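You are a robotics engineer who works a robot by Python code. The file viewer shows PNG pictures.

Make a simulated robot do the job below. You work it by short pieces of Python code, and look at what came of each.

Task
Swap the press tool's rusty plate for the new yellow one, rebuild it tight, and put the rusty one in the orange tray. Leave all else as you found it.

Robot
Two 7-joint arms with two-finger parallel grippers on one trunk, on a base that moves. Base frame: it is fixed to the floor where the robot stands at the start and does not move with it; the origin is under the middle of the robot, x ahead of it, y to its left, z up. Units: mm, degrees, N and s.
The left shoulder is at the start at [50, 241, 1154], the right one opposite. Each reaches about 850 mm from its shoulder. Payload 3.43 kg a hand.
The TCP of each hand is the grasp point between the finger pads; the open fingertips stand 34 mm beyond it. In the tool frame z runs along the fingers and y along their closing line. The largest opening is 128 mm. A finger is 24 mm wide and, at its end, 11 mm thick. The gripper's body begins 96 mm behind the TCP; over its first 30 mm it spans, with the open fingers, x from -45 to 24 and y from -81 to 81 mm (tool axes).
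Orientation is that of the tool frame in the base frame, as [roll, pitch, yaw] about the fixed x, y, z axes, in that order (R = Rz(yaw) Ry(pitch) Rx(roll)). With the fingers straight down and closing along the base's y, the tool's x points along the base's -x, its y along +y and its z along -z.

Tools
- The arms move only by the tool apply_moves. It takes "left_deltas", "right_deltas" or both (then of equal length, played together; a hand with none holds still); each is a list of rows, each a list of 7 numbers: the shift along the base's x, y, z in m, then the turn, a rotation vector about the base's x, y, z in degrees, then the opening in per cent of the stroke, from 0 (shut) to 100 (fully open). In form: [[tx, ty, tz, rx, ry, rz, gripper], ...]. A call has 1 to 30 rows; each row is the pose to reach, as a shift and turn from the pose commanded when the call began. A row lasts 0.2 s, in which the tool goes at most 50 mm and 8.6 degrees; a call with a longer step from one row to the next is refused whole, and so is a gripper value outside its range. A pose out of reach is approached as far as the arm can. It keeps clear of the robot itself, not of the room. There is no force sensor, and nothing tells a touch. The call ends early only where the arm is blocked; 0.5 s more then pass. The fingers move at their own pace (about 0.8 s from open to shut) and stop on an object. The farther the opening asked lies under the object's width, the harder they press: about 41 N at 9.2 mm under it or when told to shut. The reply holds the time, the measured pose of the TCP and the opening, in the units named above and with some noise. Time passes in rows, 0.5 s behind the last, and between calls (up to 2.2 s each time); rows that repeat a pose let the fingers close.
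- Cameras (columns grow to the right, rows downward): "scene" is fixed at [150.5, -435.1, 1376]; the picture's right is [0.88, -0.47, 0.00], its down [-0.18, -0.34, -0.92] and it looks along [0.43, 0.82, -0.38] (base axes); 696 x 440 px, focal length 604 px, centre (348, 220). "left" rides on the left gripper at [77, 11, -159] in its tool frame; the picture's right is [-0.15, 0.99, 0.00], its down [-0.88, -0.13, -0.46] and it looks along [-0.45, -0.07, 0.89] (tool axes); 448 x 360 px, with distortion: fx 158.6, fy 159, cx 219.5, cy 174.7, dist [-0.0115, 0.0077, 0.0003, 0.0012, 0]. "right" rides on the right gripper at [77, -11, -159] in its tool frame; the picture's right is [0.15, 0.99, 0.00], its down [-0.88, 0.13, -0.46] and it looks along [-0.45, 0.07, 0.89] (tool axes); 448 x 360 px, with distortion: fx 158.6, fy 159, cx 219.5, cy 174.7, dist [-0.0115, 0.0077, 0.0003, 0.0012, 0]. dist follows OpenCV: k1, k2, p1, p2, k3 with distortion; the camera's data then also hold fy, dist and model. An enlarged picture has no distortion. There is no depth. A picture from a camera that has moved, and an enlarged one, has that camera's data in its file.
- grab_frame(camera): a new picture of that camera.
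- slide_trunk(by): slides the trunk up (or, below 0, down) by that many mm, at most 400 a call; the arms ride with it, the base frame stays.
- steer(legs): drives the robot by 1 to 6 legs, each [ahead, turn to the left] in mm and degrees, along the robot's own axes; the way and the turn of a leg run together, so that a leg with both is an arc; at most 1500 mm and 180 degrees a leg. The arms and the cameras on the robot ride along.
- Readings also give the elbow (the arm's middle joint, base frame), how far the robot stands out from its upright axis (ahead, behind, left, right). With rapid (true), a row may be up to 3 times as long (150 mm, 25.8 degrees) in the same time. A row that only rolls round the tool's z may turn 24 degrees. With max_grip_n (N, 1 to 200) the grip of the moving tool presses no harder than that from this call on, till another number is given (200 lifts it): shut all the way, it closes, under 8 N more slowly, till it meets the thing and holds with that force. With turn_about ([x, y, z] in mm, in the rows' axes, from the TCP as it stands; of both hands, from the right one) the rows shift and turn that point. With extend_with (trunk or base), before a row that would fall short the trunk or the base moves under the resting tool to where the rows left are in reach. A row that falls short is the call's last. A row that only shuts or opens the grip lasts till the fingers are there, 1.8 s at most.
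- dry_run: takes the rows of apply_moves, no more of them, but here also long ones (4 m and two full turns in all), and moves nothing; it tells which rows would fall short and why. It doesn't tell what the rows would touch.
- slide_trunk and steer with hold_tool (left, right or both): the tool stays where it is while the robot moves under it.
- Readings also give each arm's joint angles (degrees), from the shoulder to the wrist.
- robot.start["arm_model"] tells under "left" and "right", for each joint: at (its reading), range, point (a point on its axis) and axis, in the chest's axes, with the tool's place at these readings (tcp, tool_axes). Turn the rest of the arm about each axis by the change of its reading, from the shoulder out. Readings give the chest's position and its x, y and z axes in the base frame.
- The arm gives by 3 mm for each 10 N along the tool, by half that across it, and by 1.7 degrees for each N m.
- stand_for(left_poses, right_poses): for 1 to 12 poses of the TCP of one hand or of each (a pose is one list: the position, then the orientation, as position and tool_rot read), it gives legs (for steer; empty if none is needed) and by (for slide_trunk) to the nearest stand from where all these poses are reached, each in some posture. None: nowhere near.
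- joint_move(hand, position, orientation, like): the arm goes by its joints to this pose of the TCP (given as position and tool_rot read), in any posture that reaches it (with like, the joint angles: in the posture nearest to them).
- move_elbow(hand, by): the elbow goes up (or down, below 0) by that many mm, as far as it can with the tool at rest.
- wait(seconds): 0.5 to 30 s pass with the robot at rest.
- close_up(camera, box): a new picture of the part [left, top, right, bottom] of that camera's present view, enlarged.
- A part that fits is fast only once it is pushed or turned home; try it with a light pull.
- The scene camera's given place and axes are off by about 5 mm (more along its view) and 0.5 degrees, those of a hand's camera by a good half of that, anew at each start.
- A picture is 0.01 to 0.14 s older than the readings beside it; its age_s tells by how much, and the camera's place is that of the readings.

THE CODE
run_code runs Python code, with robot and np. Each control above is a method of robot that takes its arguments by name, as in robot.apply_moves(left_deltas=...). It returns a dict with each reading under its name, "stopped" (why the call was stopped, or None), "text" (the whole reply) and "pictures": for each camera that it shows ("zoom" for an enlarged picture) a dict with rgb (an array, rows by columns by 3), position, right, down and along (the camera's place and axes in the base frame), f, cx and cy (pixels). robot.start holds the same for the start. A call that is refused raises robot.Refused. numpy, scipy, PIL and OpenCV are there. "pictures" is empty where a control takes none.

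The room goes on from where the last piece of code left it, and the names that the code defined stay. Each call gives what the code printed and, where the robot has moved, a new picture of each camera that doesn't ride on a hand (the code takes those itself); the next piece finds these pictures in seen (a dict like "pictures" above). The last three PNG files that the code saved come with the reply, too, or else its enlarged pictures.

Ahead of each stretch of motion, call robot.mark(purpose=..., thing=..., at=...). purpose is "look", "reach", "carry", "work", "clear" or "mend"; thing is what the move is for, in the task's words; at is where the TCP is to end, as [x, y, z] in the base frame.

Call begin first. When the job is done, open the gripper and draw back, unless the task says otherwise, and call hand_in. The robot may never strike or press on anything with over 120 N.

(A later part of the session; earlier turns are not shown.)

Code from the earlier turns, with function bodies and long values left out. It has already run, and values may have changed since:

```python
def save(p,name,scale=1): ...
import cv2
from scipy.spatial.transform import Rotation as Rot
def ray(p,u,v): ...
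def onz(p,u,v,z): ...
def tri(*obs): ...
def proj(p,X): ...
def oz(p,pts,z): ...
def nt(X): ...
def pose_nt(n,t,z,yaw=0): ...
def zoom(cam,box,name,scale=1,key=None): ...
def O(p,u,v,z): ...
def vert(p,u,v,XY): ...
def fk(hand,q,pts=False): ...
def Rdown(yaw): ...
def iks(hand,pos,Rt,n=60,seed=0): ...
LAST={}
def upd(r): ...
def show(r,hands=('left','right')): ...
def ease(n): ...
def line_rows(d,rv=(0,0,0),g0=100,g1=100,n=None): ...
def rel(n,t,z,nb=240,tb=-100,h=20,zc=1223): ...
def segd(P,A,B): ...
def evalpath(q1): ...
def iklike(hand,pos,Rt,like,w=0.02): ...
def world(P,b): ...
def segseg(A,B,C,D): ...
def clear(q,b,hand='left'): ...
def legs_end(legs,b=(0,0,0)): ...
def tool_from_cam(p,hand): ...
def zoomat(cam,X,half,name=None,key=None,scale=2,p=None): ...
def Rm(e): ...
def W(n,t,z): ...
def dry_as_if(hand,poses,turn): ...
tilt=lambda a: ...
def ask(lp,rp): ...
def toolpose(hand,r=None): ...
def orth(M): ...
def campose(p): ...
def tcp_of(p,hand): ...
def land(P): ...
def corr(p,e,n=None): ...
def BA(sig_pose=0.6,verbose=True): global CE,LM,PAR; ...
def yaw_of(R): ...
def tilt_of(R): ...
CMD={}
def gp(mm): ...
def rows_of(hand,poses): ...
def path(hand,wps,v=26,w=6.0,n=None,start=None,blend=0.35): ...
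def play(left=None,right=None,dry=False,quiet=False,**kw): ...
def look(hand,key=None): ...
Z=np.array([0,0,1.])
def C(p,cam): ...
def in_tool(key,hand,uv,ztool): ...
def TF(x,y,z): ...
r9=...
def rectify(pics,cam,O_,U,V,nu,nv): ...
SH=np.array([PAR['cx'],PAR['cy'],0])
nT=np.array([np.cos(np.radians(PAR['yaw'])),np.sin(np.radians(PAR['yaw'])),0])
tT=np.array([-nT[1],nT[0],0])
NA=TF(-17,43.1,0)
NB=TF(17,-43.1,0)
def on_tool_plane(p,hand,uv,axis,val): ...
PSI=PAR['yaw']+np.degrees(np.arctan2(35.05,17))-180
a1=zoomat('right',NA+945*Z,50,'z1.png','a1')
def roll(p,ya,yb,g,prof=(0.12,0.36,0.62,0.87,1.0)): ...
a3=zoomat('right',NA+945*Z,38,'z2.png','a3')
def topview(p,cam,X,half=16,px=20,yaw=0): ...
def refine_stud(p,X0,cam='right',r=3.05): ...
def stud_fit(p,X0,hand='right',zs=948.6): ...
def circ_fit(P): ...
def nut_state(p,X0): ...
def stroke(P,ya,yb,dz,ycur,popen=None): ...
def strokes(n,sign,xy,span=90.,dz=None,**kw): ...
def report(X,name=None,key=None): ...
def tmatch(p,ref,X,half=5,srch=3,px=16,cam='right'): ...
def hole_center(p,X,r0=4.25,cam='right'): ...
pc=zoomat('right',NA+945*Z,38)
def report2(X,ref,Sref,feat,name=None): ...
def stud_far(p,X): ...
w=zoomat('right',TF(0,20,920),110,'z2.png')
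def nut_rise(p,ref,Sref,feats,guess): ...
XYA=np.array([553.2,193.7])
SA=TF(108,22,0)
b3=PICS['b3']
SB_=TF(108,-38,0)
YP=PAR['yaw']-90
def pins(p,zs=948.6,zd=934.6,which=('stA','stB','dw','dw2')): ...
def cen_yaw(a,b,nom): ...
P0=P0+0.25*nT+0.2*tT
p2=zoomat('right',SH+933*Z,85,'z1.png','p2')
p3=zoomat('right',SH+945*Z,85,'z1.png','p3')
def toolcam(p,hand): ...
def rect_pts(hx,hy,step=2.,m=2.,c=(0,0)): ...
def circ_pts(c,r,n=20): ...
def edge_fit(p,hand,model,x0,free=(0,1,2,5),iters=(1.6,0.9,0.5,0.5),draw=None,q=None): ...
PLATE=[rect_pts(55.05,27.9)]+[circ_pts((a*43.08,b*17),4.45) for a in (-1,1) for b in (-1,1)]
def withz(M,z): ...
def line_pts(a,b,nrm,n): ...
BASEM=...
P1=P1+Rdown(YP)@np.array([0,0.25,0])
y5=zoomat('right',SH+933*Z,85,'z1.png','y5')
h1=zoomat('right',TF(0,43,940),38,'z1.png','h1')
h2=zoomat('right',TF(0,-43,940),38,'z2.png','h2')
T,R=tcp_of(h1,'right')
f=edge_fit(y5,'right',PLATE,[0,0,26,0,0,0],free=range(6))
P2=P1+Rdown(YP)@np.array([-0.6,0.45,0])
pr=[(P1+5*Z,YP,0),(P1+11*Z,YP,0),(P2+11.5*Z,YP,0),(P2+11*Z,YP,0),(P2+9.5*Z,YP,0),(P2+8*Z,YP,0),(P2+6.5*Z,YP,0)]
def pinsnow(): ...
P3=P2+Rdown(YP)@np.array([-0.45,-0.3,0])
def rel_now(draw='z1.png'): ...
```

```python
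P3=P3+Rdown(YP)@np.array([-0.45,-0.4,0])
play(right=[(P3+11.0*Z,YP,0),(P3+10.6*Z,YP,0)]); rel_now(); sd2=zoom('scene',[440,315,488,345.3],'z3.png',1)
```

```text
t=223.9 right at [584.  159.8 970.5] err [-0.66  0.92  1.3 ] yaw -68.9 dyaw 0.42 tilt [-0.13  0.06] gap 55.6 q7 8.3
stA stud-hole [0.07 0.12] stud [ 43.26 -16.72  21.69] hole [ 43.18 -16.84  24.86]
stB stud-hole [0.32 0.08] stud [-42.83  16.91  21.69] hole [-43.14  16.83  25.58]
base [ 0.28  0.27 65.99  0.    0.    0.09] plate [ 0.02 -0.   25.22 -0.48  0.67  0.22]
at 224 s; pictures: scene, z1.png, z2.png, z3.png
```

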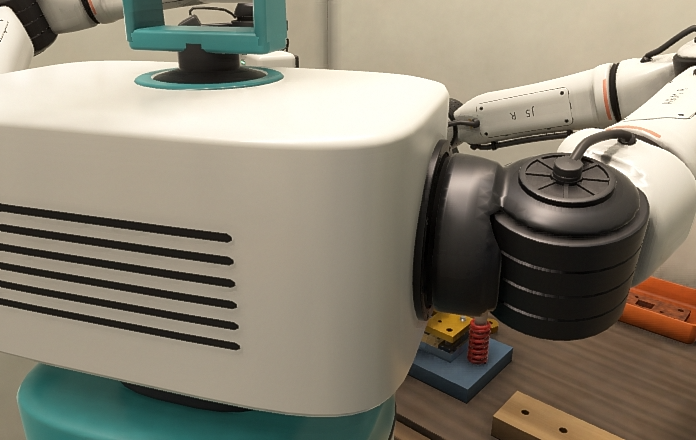

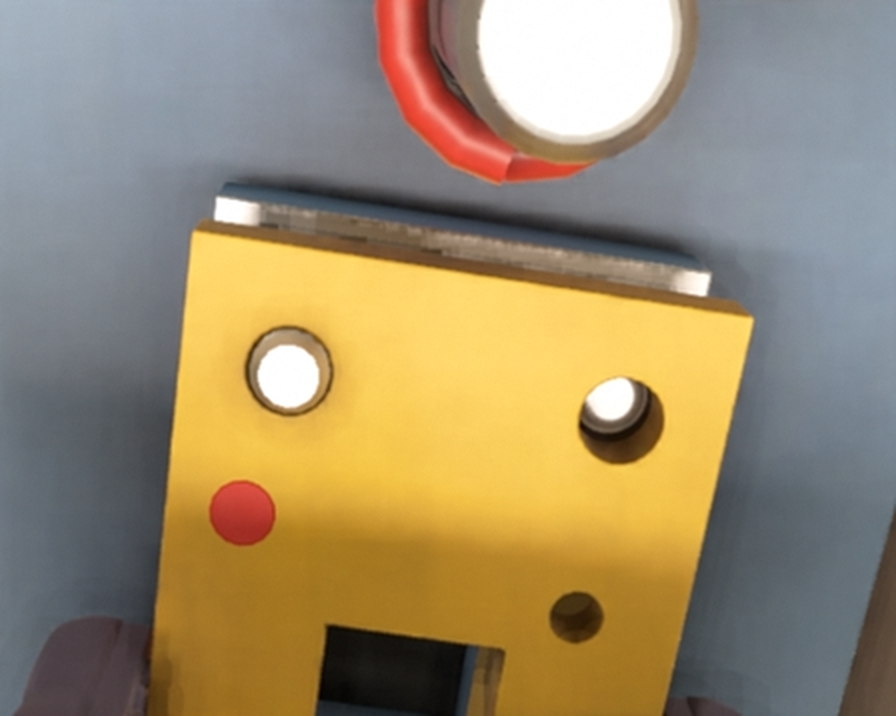

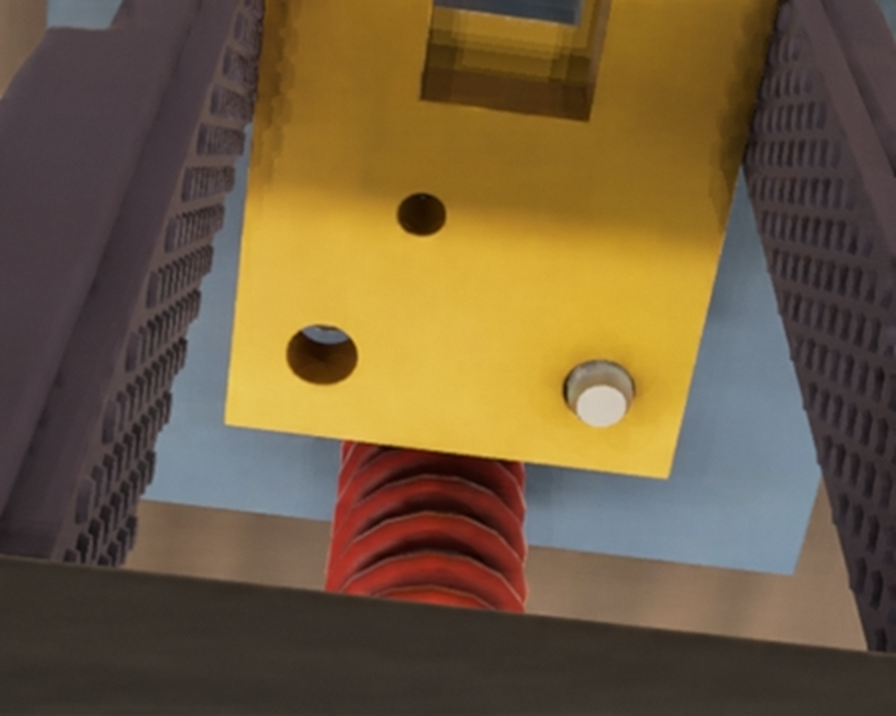

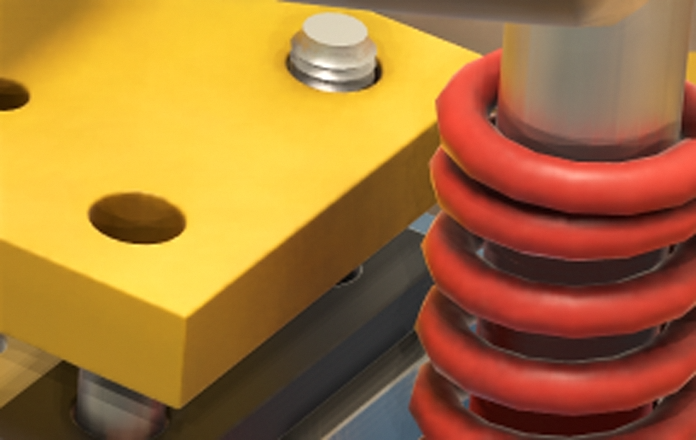

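```python
P3=P3+Rdown(YP)@np.array([0.1,0,0])
robot.mark(purpose='carry',thing='new yellow plate, onto the die',at=[float(v) for v in P3])
play(right=[(P3+z*Z,YP,0) for z in (9.8,8.8,7.5,6)])
pw=zoomat('right',SH+933*Z,85); fb=edge_fit(pw,'right',BASEM,[0,0,tcp_of(pw,'right')[0][2]-904.2,0,0,0])[0]; print(fb)
if fb[2]<62.8:
    play(right=[(P3+z*Z,YP,0) for z in (3.5,1,-1,-2.5)])
pinsnow(); sd2=zoom('scene',[420,300,516,372],'z2.png',2)
```

```text
t=224.8 right at [584.5 159.2 968.8] err [-0.12  0.23  4.2 ] yaw -68.9 dyaw 0.22 tilt [-0.39 -0.37] gap 55.6 q7 8.5
[ 0.48 -0.28 64.2   0.    0.    0.25]
studs {'stA': array([ 43.4 , -16.98,  19.58]), 'stB': array([-42.58,  16.75,  20.42])} (array([ 0.41, -0.11]), np.float64(0.10227093755904093), np.float64(92.36819057059293))
plate (array([-0.11,  0.02, 25.73,  0.  ,  0.  ,  0.28]), 0.31, 227) base (array([-0.43, -0.27, 63.92,  0.  ,  0.  ,  0.21]), 0.29, 96)
at 225 s; pictures: scene, z1.png, z2.png
```

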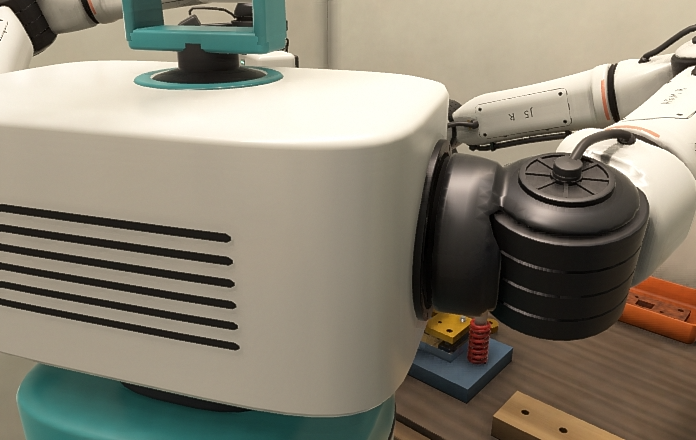

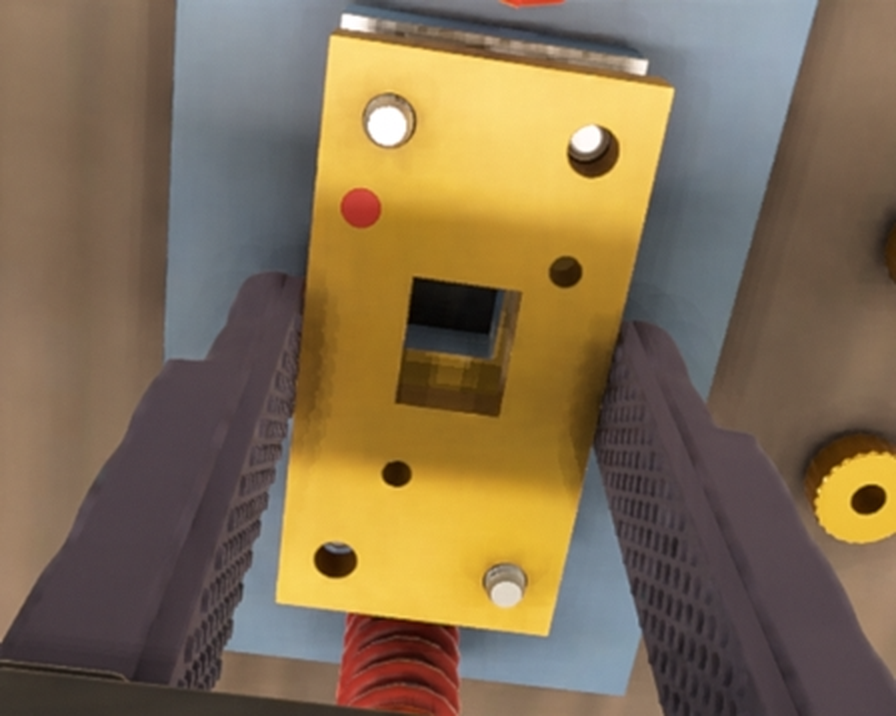

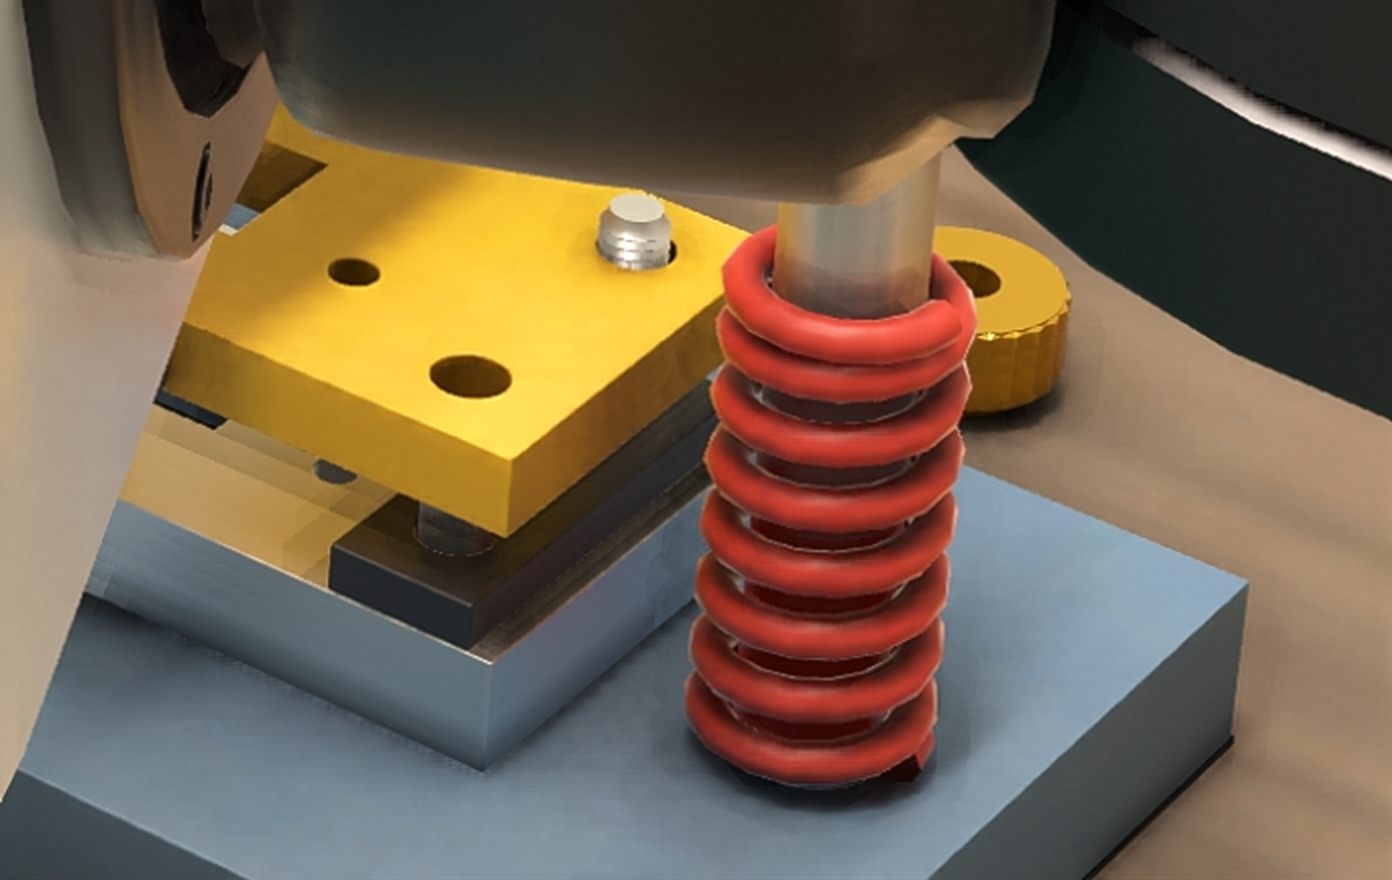

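```python
robot.mark(purpose='mend',thing='new yellow plate, onto the dowels',at=[float(v) for v in P3])
u=Rdown(YP)@np.array([0.95,-0.3,0])
play(right=[(P3+u*s+z*Z,YP,0) for s,z in ((0.3,6.8),(0.6,7),(0.9,7),(1.2,7))])
pinsnow(); sd2=zoom('scene',[420,300,516,372],'z2.png',2)
```

```text
t=225.9 right at [584.6 160.4 965.5] err [ 0.73  0.49 -0.1 ] yaw -68.9 dyaw 0.22 tilt [-0.22  0.02] gap 55.6 q7 8.5
studs {'stA': array([ 42.75, -16.44,  17.56]), 'stB': array([-43.31,  17.28,  17.95])} (array([-0.28,  0.42]), np.float64(0.12885072131643938), np.float64(92.42625776442843))
plate (array([-0.13,  0.06, 25.89,  0.  ,  0.  ,  0.3 ]), 0.33, 231) base (array([-0.84,  0.38, 61.88,  0.  ,  0.  ,  0.27]), 0.37, 112)
at 226 s; pictures: scene, z1.png, z2.png
```

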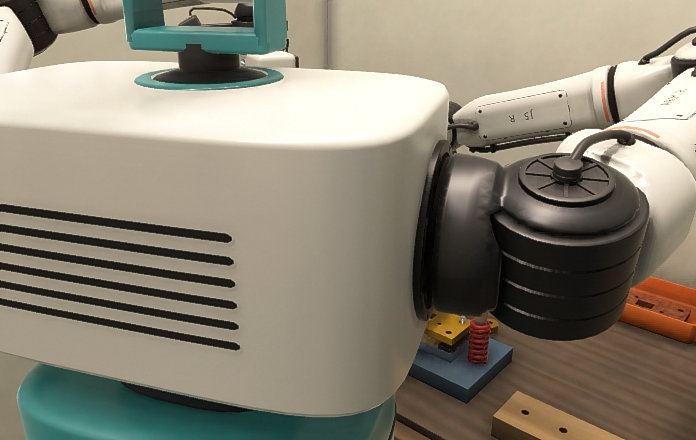

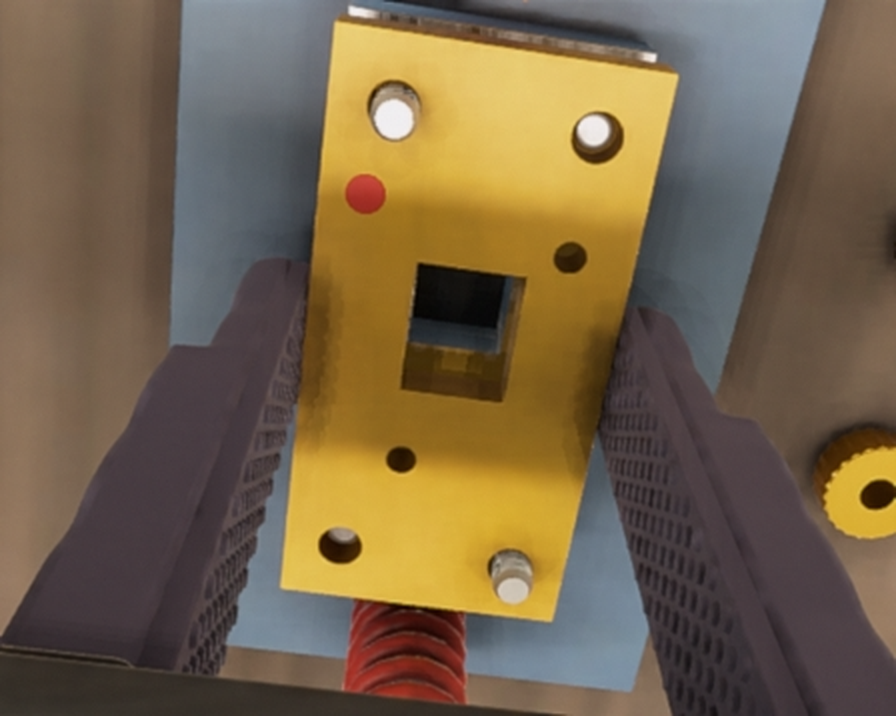

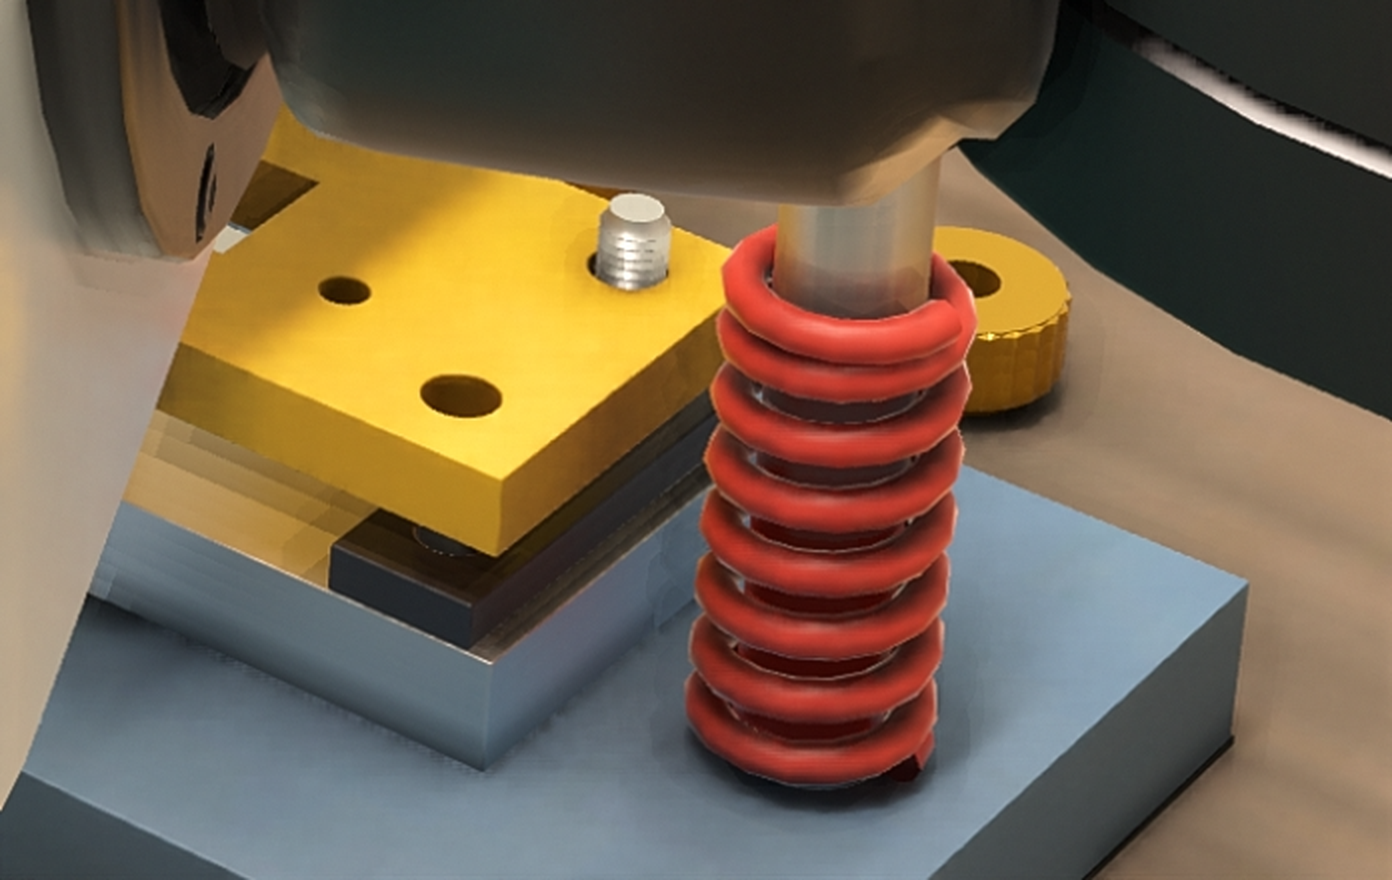

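```python
P4=P3+0.7*u
robot.mark(purpose='carry',thing='new yellow plate, onto the die',at=[float(v) for v in P4])
play(right=[(P4+z*Z,YP,0) for z in (5,2.5,0,-2)])
pinsnow(); sd2=zoom('scene',[420,300,516,372],'z2.png',2,'sd4')
```

```text
t=226.8 right at [583.9 159.7 958.8] err [-0.29  0.18  2.2 ] yaw -68.9 dyaw 0.22 tilt [-0.35  0.08] gap 55.6 q7 8.5
studs {'stA': array([ 42.71, -16.75,  11.4 ]), 'stB': array([-43.99,  17.22,  11.75])} (array([-0.64,  0.23]), np.float64(0.1304031868639015), np.float64(93.11675943291905))
plate (array([-0.17,  0.02, 25.7 ,  0.  ,  0.  ,  0.29]), 0.28, 232) base (array([-0.69,  0.27, 54.5 ,  0.  ,  0.  ,  0.05]), 0.33, 101)
at 227 s; pictures: scene, z1.png, z2.png
```

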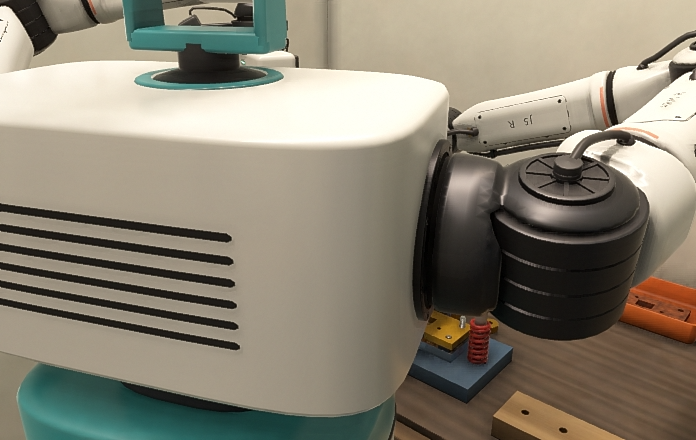

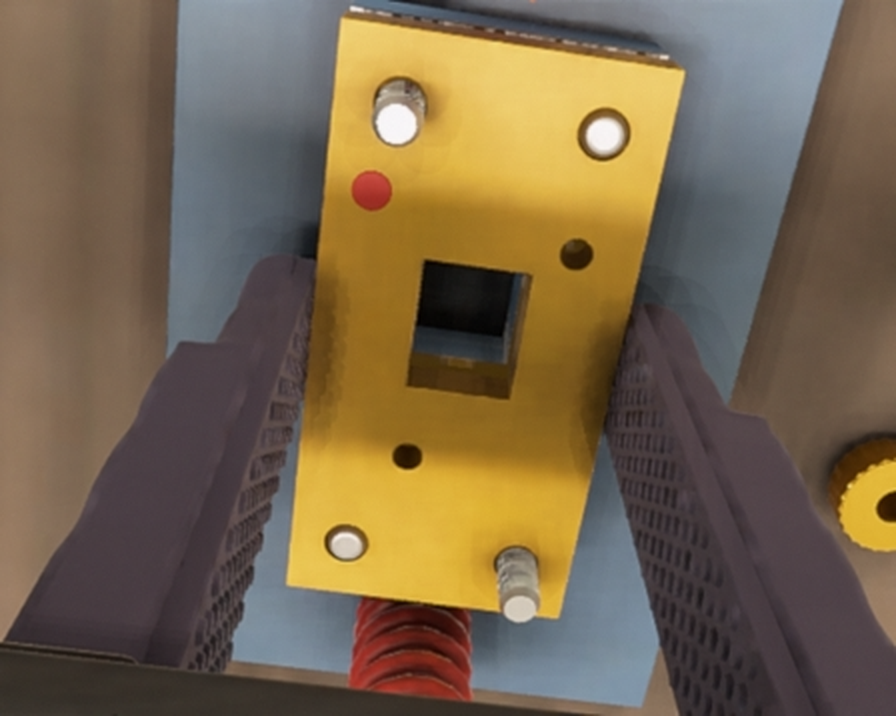

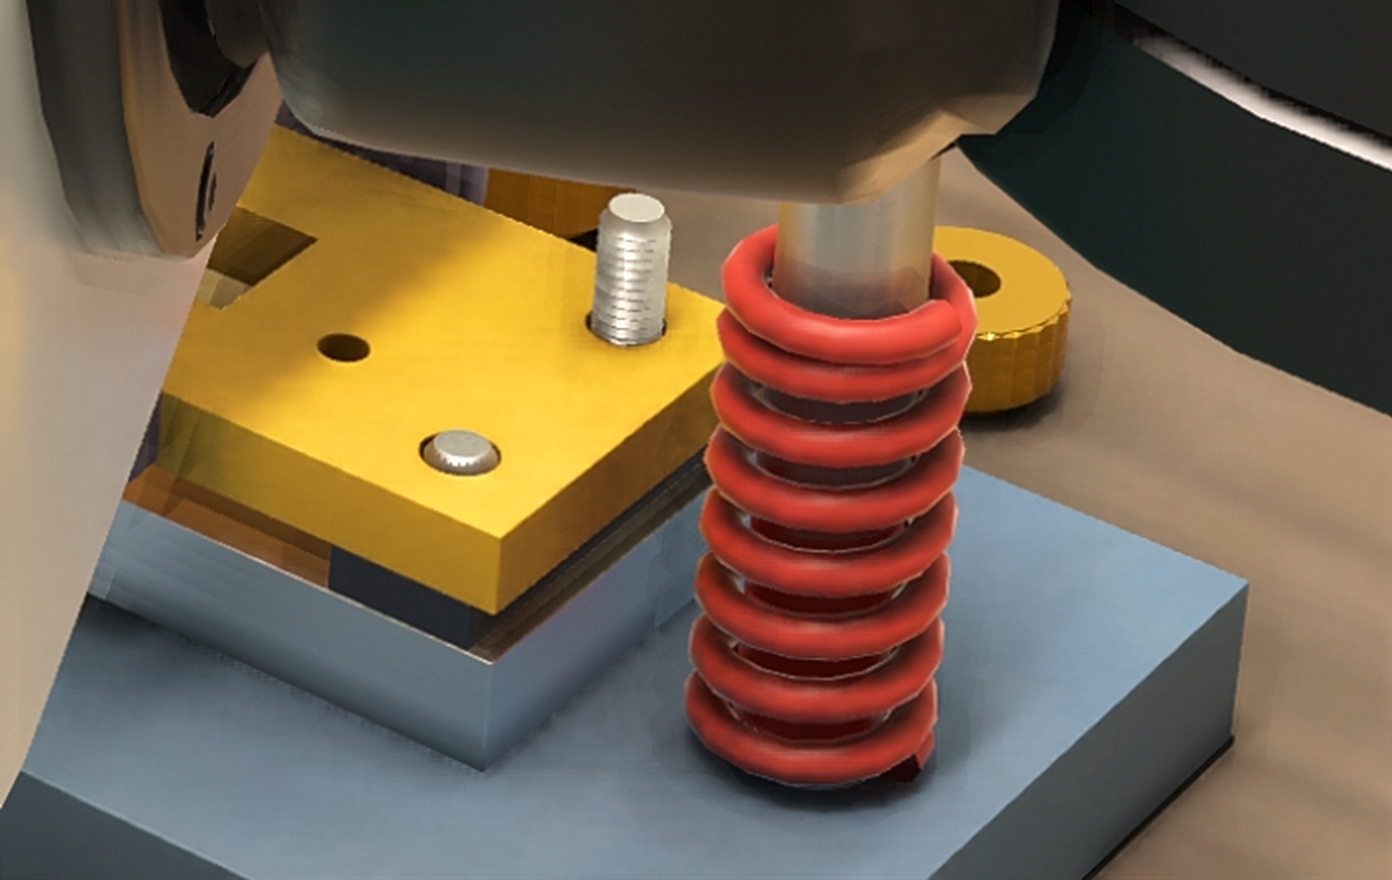

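```python
for p in (p2,y5,p3):
    print([np.round(hole_center(p,X+895.3*Z)[0]-X,2).tolist() for X in (SA,SB_)])
c=CMD['right']; pr=[(P4-0.5*Z,YP,0),(P4-0.5*Z,YP,gp(64))]
pr+=path('right',[(P4+45*Z,None,None),(TF(80,16,1000),PSI+42,gp(42)),(SA+965*Z,PSI+45,gp(36)),(SA+936*Z,None,None)],v=18,w=5.6,blend=0.45,start=pr[-1])
for p in pr: print(np.round([(p[0]-SH)@nT,(p[0]-SH)@tT,p[0][2],p[2]*1.28],1),end=' ')
robot.mark(purpose='reach',thing='first thumb nut',at=[float(v) for v in SA+917.5*Z])
play(right=pr); look('right'); n1=zoomat('right',SA+895*Z,40,'z1.png','n1')
def nut_in_tool(p,zt,xy=(0,0),free=(0,1)):
    f=edge_fit(p,'right',[circ_pts((0,0),4.28,40)],[*xy,zt,0,0,0],free=free,iters=(1.8,1.0,0.5,0.3)); return f
zt=(toolpose('right')[0][2]+tcp_of(n1,'right')[0][2])/2-895.3; print(zt,nut_in_tool(n1,zt),nut_in_tool(n1,zt,free=(0,1,2)))
```

```text
[[1.11, -1.95, 895.3], [0.79, -2.99, 895.3]]
[[0.95, 0.52, 895.3], [0.3, -0.11, 895.3]]
[[-0.06, 0.89, 895.3], [-0.64, 0.24, 895.3]]
[ -0.3  -0.1 958.1   0. ] [ -0.3  -0.1 958.1  64. ] [ -0.3  -0.1 967.2  64. ] [ -0.3  -0.1 978.9  64. ] [  2.1   0.4 994.6  63.3] [  19.6    3.9 1002.7   58.5] [  43.6    8.7 1001.6   52. ] [ 68.8  13.8 999.7  45.1] [ 89.4  18.  987.9  40. ] [102.3  20.8 971.7  37.2] [107.7  21.9 956.8  36.1] [108.   22.  945.1  36. ] [108.  22. 936.  36.] t=230.2 right at [677. 219. 937.] err [-0.33 -0.12  1.  ] yaw -49.8 dyaw -0.01 tilt [-0.33  0.24] gap 35.9 q7 -30.9
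right pic pose err [-0.34 -1.41  1.7 ] dyaw -0.11 tilt [-0.21  0.19]
42.049041081621 (array([-1.71,  0.9 , 42.05,  0.  ,  0.  ,  0.  ]), 0.16, 40) (array([-1.16,  0.79, 40.67,  0.  ,  0.  ,  0.  ]), 0.21, 40)
at 230 s; pictures: scene, z1.png
```

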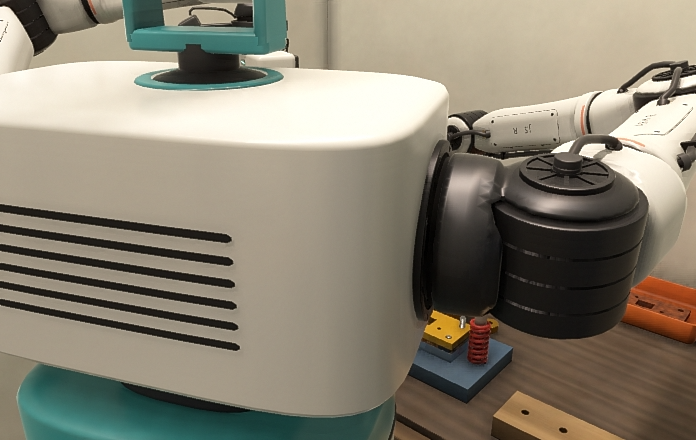

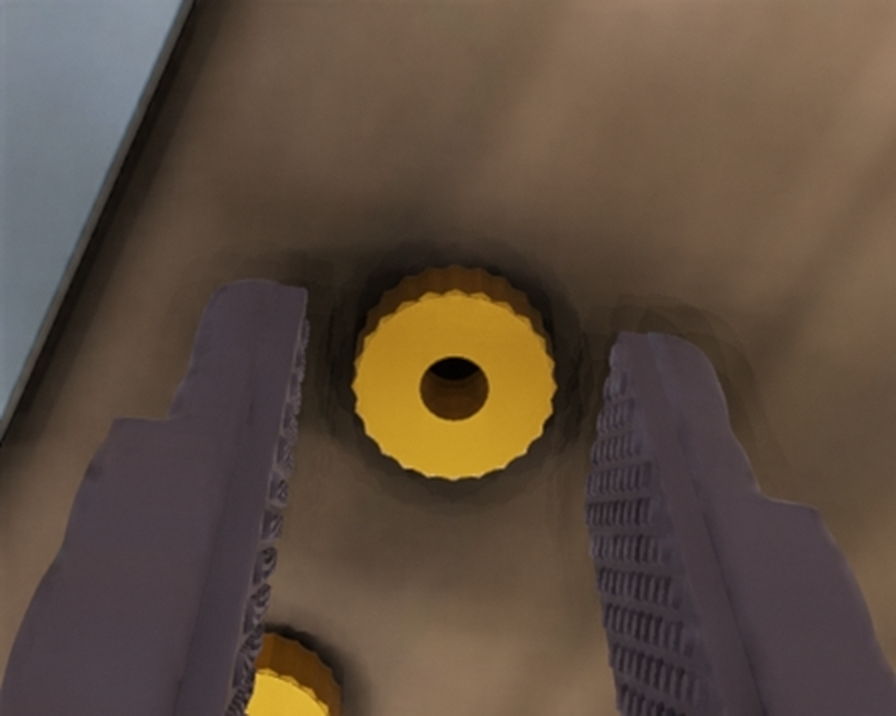

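```python
c=CMD['right']; N0=c['p']+Rdown(c['yaw'])@np.array([-1.3,0.8,18.6])
pr=path('right',[(N0,None,gp(33))],v=8); pr+=[(N0,c['yaw'],0)]
play(right=pr); n2=zoomat('right',SA+895*Z,38,None,'n2'); print(nut_in_tool(n2,22.6),nut_in_tool(n2,22.6,free=(0,1,2)))
print('refs',[nut_in_tool(p,22.3,free=(0,1,2))[0][:3] for p in (a3,pc,b3)])
HA=np.r_[XYA,948.6+36.5+4]
if 20<LAST['right_finger_gap']<23:
    pr=path('right',[(N0+50*Z,None,None),(TF(70,22,1008),None,None),(np.r_[XYA,1008],None,None),(HA,None,None)],v=20,blend=0.45)
    robot.mark(purpose='carry',thing='first thumb nut, onto its stud',at=[float(v) for v in np.r_[XYA,976]])
    play(right=pr); look('right'); n3=zoomat('right',NA+950*Z,62,'z1.png','n3')
```

```text
t=231.6 right at [679.4 218.5 916.3] err [ 0.62 -0.14 -1.1 ] yaw -49.8 dyaw -0.01 tilt [0.01 0.14] gap 21.5 q7 -31.1
(array([-0.05,  0.08, 22.6 ,  0.  ,  0.  ,  0.  ]), 0.17, 40) (array([ 0.45,  0.  , 21.41,  0.  ,  0.  ,  0.  ]), 0.16, 40)
refs [array([-33.78,   5.61, 100.17]), array([-4.3 ,  0.89, 32.07]), array([-34.18,   5.68, 101.19])]
t=234.2 right at [553.2 192.2 989.2] err [ 0.  -1.5  0.1] yaw -49.8 dyaw -0.01 tilt [0.01 0.14] gap 21.5 q7 -7.5
right pic pose err [-0.95  0.09  0.34] dyaw -0.06 tilt [-0.05  0.11]
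at 234 s; pictures: scene, z1.png
```

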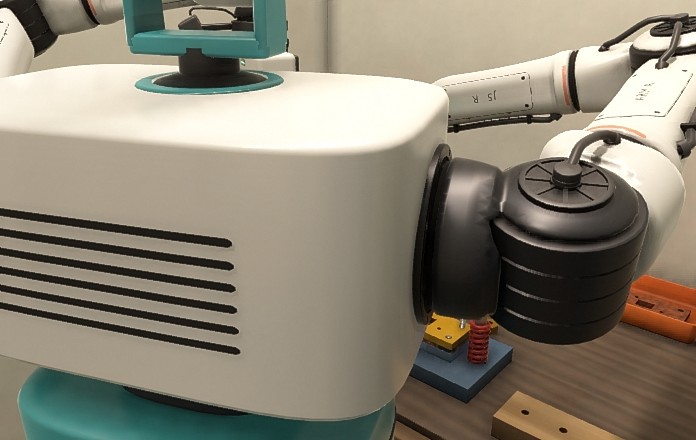

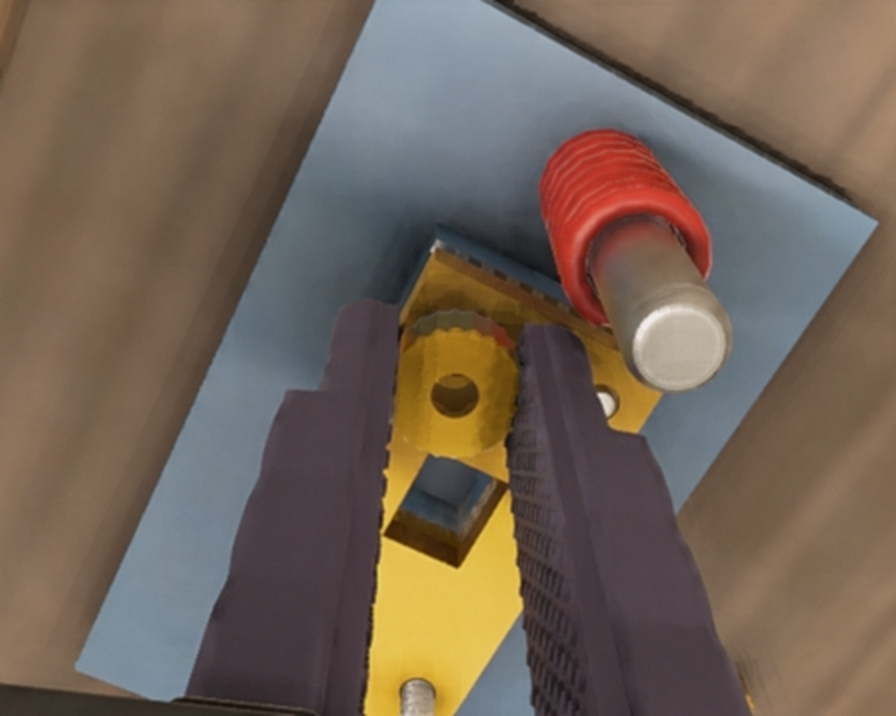

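```python
def shiftM(Ms,d): return [([tuple(np.array(p if len(p)==3 else (*p,0))-d) for p in M[0]],M[1]) for M in Ms]
def visible(Ms,q,x0,p,mask):
    out=[]
    for M in Ms:
        P=np.array(M[0]); uv=proj(q,Rot.from_rotvec(x0[3:],degrees=True).apply(P)+x0[:3]); H,W_=mask.shape; ok=[]
        for u,v in uv: ok.append(3<u<W_-3 and 3<v<H-3 and not mask[int(v),int(u)])
        ok=np.array(ok); out.append(([tuple(a) for a in P[ok]],[n for n,o in zip(M[1],ok) if o]))
    return out
def base_fit(p,origin,hand='right',draw=None,occl=None,free=(0,1,2,5)):
    """pose of the press tool in the hand frame; origin (t,n) on the base's top"""
    T,R=tcp_of(p,hand); Ow=TF(origin[1],origin[0],904.2); x0=np.r_[R.T@(Ow-T),0,0,yaw_of(R)-YP]
    Ms=shiftM([withz(rect_pts(99.9,59.65,1.5,3),0),withz(circ_pts((78.15,0),6.3,40),-99),withz(circ_pts((-78.15,0),6.3,40),-99)],np.array([*origin,0]))
    q=toolcam(p,hand); im=p['rgb'].astype(int); r_,g_,b_=im[...,0],im[...,1],im[...,2]
    blue=(b_>r_+12)&(g_>r_+8); white=(im.min(2)>120)&(im.max(2)-im.min(2)<30); purple=(r_>g_+3)&(b_>g_+6); 
    near=lambda m,k: cv2.dilate(m.astype(np.uint8),np.ones((k,k),np.uint8))>0
    bad=near(cv2.erode(purple.astype(np.uint8),np.ones((3,3),np.uint8)),11)
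    M0=visible(Ms[:1],q,x0,p,bad|~near(blue,9)); M1=visible(Ms[1:],q,x0,p,bad|~near(white,7))
    return edge_fit(p,hand,M0+M1,x0,free=free,iters=(1.8,1.0,0.6,0.5),draw=draw)
print('w (nut on stud at x 0.8,y 0, z 22.8)',base_fit(w,(43.1,-17),draw='z2.png'))
print('a1 (stud at -0.47,-0.97 @19.5)',base_fit(a1,(43.1,-17)))
print('r9 (stud at -0.3,-0.3 @102.3)',base_fit(r9,(43.1,-17)))
n3w=zoomat('right',TF(0,20,920),110); print('now wide',base_fit(n3w,(43.1,-17)))
print('now',base_fit(n3,(43.1,-17),draw='z1.png'))
n4=zoomat('right',NA+962*Z,38,'z3.png'); print(nut_in_tool(n4,22.0))
```

```text
w (nut on stud at x 0.8,y 0, z 22.8) (array([ 1.27,  0.01, 69.35,  0.  ,  0.  , 19.07]), 0.26, 287)
a1 (stud at -0.47,-0.97 @19.5) (array([ -2.43,  -0.88,  68.38,   0.  ,   0.  , -70.67]), 0.27, 91)
r9 (stud at -0.3,-0.3 @102.3) (array([  0.62,  -0.34, 145.58,   0.  ,   0.  , -25.75]), 0.28, 341)
now wide (array([ 0.01,  0.79, 84.63,  0.  ,  0.  , 19.06]), 0.26, 311)
now (array([-0.22,  0.77, 84.87,  0.  ,  0.  , 19.06]), 0.3, 286)
(array([ 0.26, -0.02, 22.  ,  0.  ,  0.  ,  0.  ]), 0.24, 40)
at 234 s; pictures: z2.png, z1.png, z3.png
```

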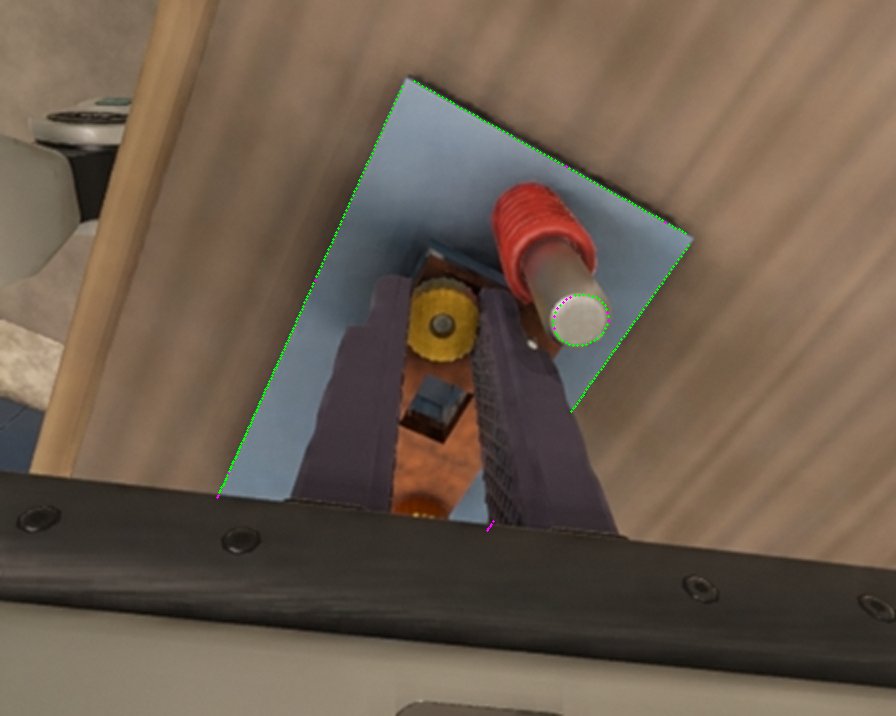

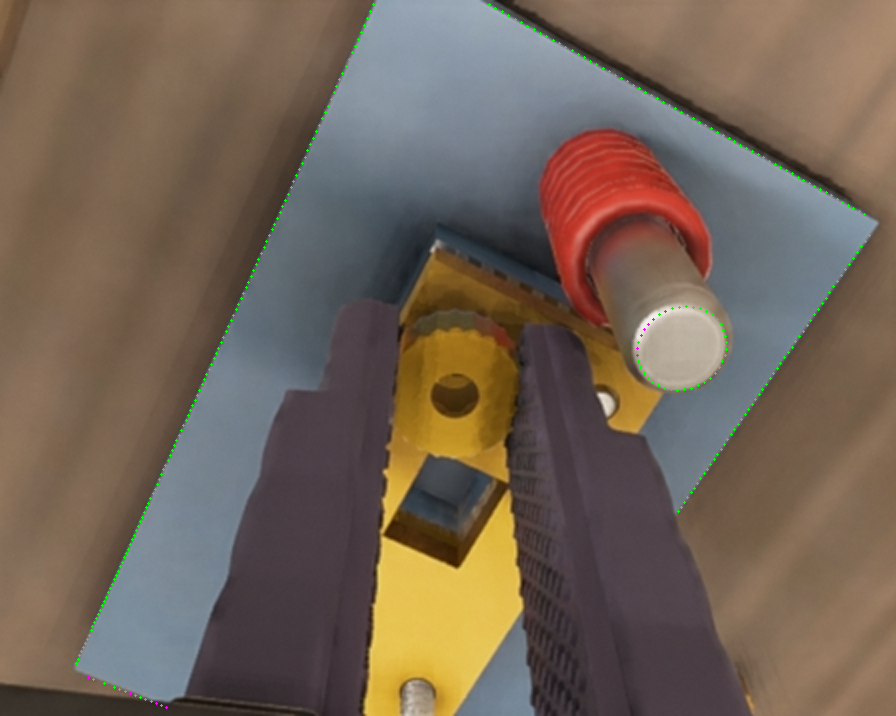

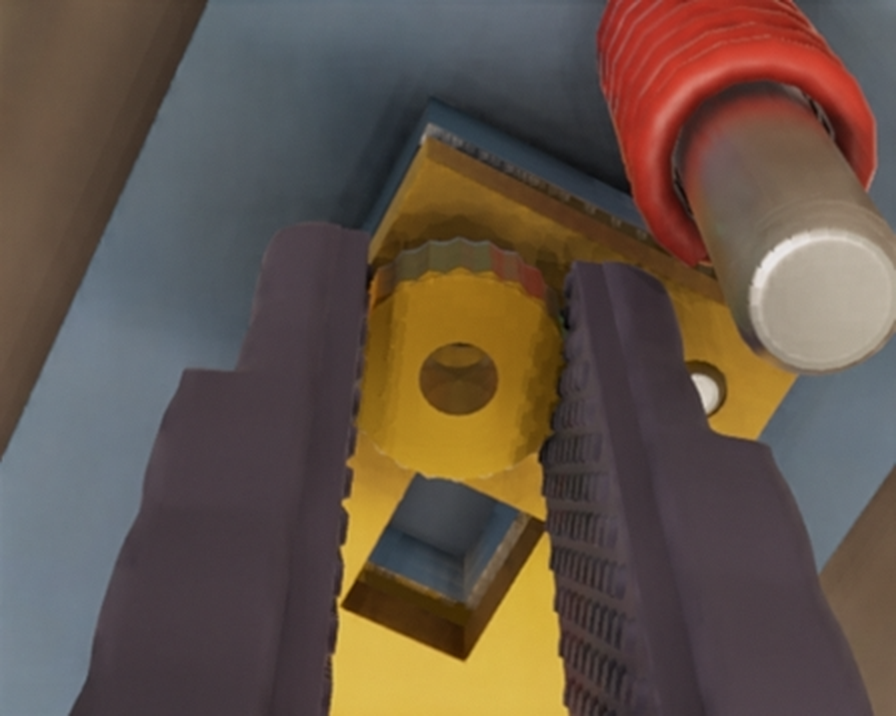

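```python
c=CMD['right']; yy=c['yaw']; XY=(c['p']+Rdown(yy)@np.array([-0.55,0.75,0]))[:2]
play(right=[(np.r_[XY,z],yy,0) for z in (987.5,986,984.5,983,981.5)])
def where(orig=(43.1,-17),X=None,name='z1.png'):
    pw=zoomat('right',TF(0,20 if orig[0]>0 else -20,920),110); f=base_fit(pw,orig); X=NA if orig[0]>0 else NB
    pn=zoomat('right',np.r_[X[:2],CMD['right']['p'][2]-22],38,name)
    print('base fit',f,'-> hand z',round(904.6+f[0][2],1),'cmd',round(CMD['right']['p'][2],1),'nut',nut_in_tool(pn,22.3)[0][:2]); return f[0]
f=where()
```

```text
t=235.4 right at [554.2 192.3 984.1] err [ 0.07 -1.46  2.6 ] yaw -49.8 dyaw -0.01 tilt [0.01 0.14] gap 21.5 q7 -7.8
base fit (array([ 0.56, -1.01, 79.01,  0.  ,  0.  , 19.03]), 0.22, 302) -> hand z 983.6 cmd 981.5 nut [0.03 0.01]
at 235 s; pictures: scene, z1.png
```

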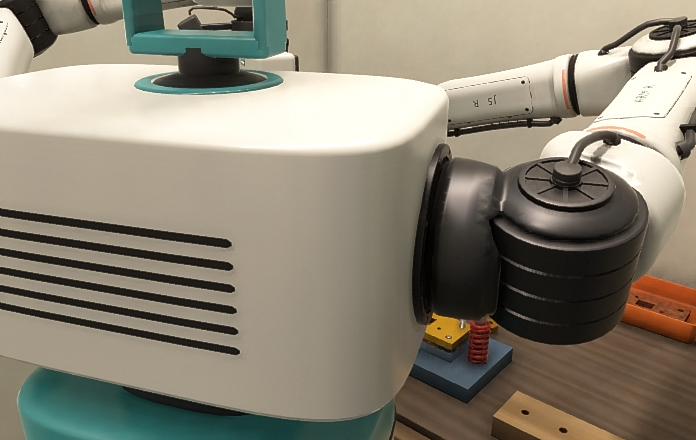

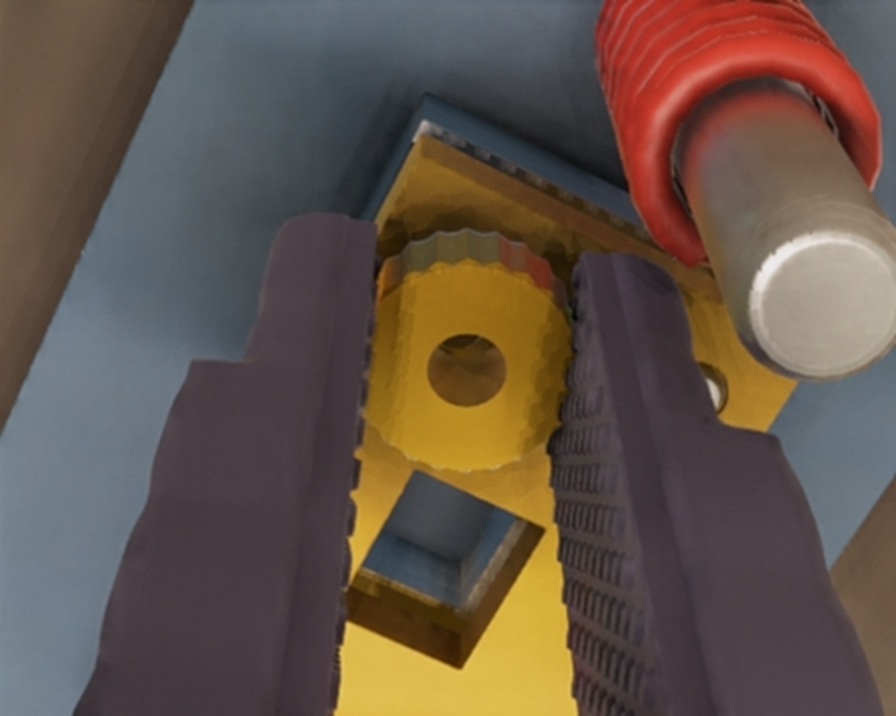

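```python
v=(Rdown(yy)@np.array([0.1,-1,0]))[:2]
play(right=[(np.r_[XY+v*s,981.5],yy,0) for s in (0.35,0.7,1.0,1.3)]); f=where()
```

```text
t=236.3 right at [553.6 193.2 982.4] err [0.55 0.18 0.9 ] yaw -49.8 dyaw -0.01 tilt [0.01 0.14] gap 21.5 q7 -7.5
base fit (array([ 0.97,  0.11, 77.01,  0.  ,  0.  , 19.05]), 0.28, 301) -> hand z 981.6 cmd 981.5 nut [0.13 0.04]
at 236 s; pictures: scene, z1.png
```

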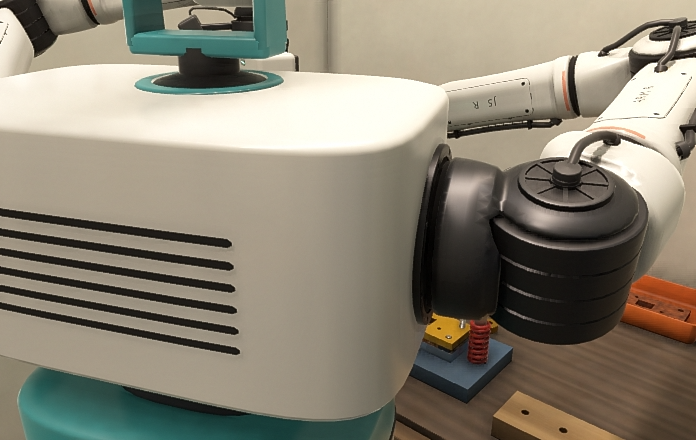

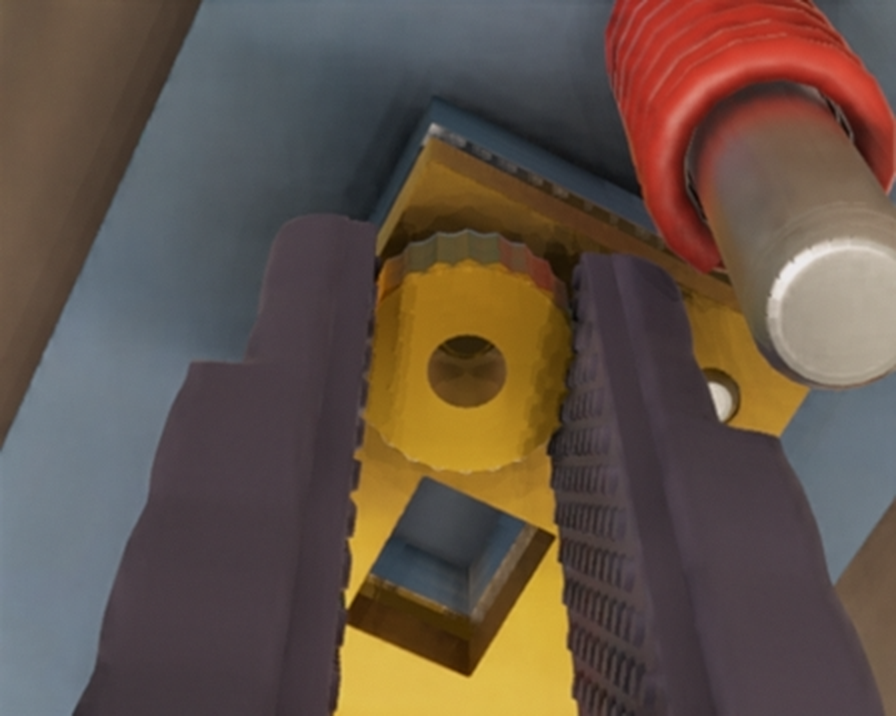

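```python
XYA=XY+v*1.15+(Rdown(yy)@np.array([0.3,0,0]))[:2]; print(XYA)
play(right=[(np.r_[XYA,z],yy,0) for z in (979,976.5,974.8,973.5)]); f=where()
robot.mark(purpose='work',thing='first thumb nut: screw on tight',at=[float(v_) for v_ in np.r_[XYA,969.5]])
P=CMD['right']['p']
if f[2]+904.6<977:
    play(right=stroke(P,PSI+45,PSI-45,-0.35,PSI+45,P)[3:]); f=where(name='z2.png')
```

```text
[552.98 193.34]
t=237.3 right at [554.3 193.6 974.6] err [1.32 0.26 1.1 ] yaw -49.8 dyaw -0.01 tilt [0.08 0.06] gap 21.5 q7 -7.1
base fit (array([ 0.69, -0.09, 69.73,  0.  ,  0.  , 18.98]), 0.24, 287) -> hand z 974.3 cmd 973.5 nut [ 0.15 -0.03]
t=238.6 right at [552.5 193.  974.1] err [-0.48 -0.34  0.95] yaw -139.8 dyaw 0.09 tilt [ 0.06 -0.08] gap 21.5 q7 81.8
base fit (array([  0.66,   0.09,  70.07,   0.  ,   0.  , -70.68]), 0.29, 372) -> hand z 974.7 cmd 973.2 nut [0.07 0.14]
at 239 s; pictures: scene, z1.png, z2.png
```

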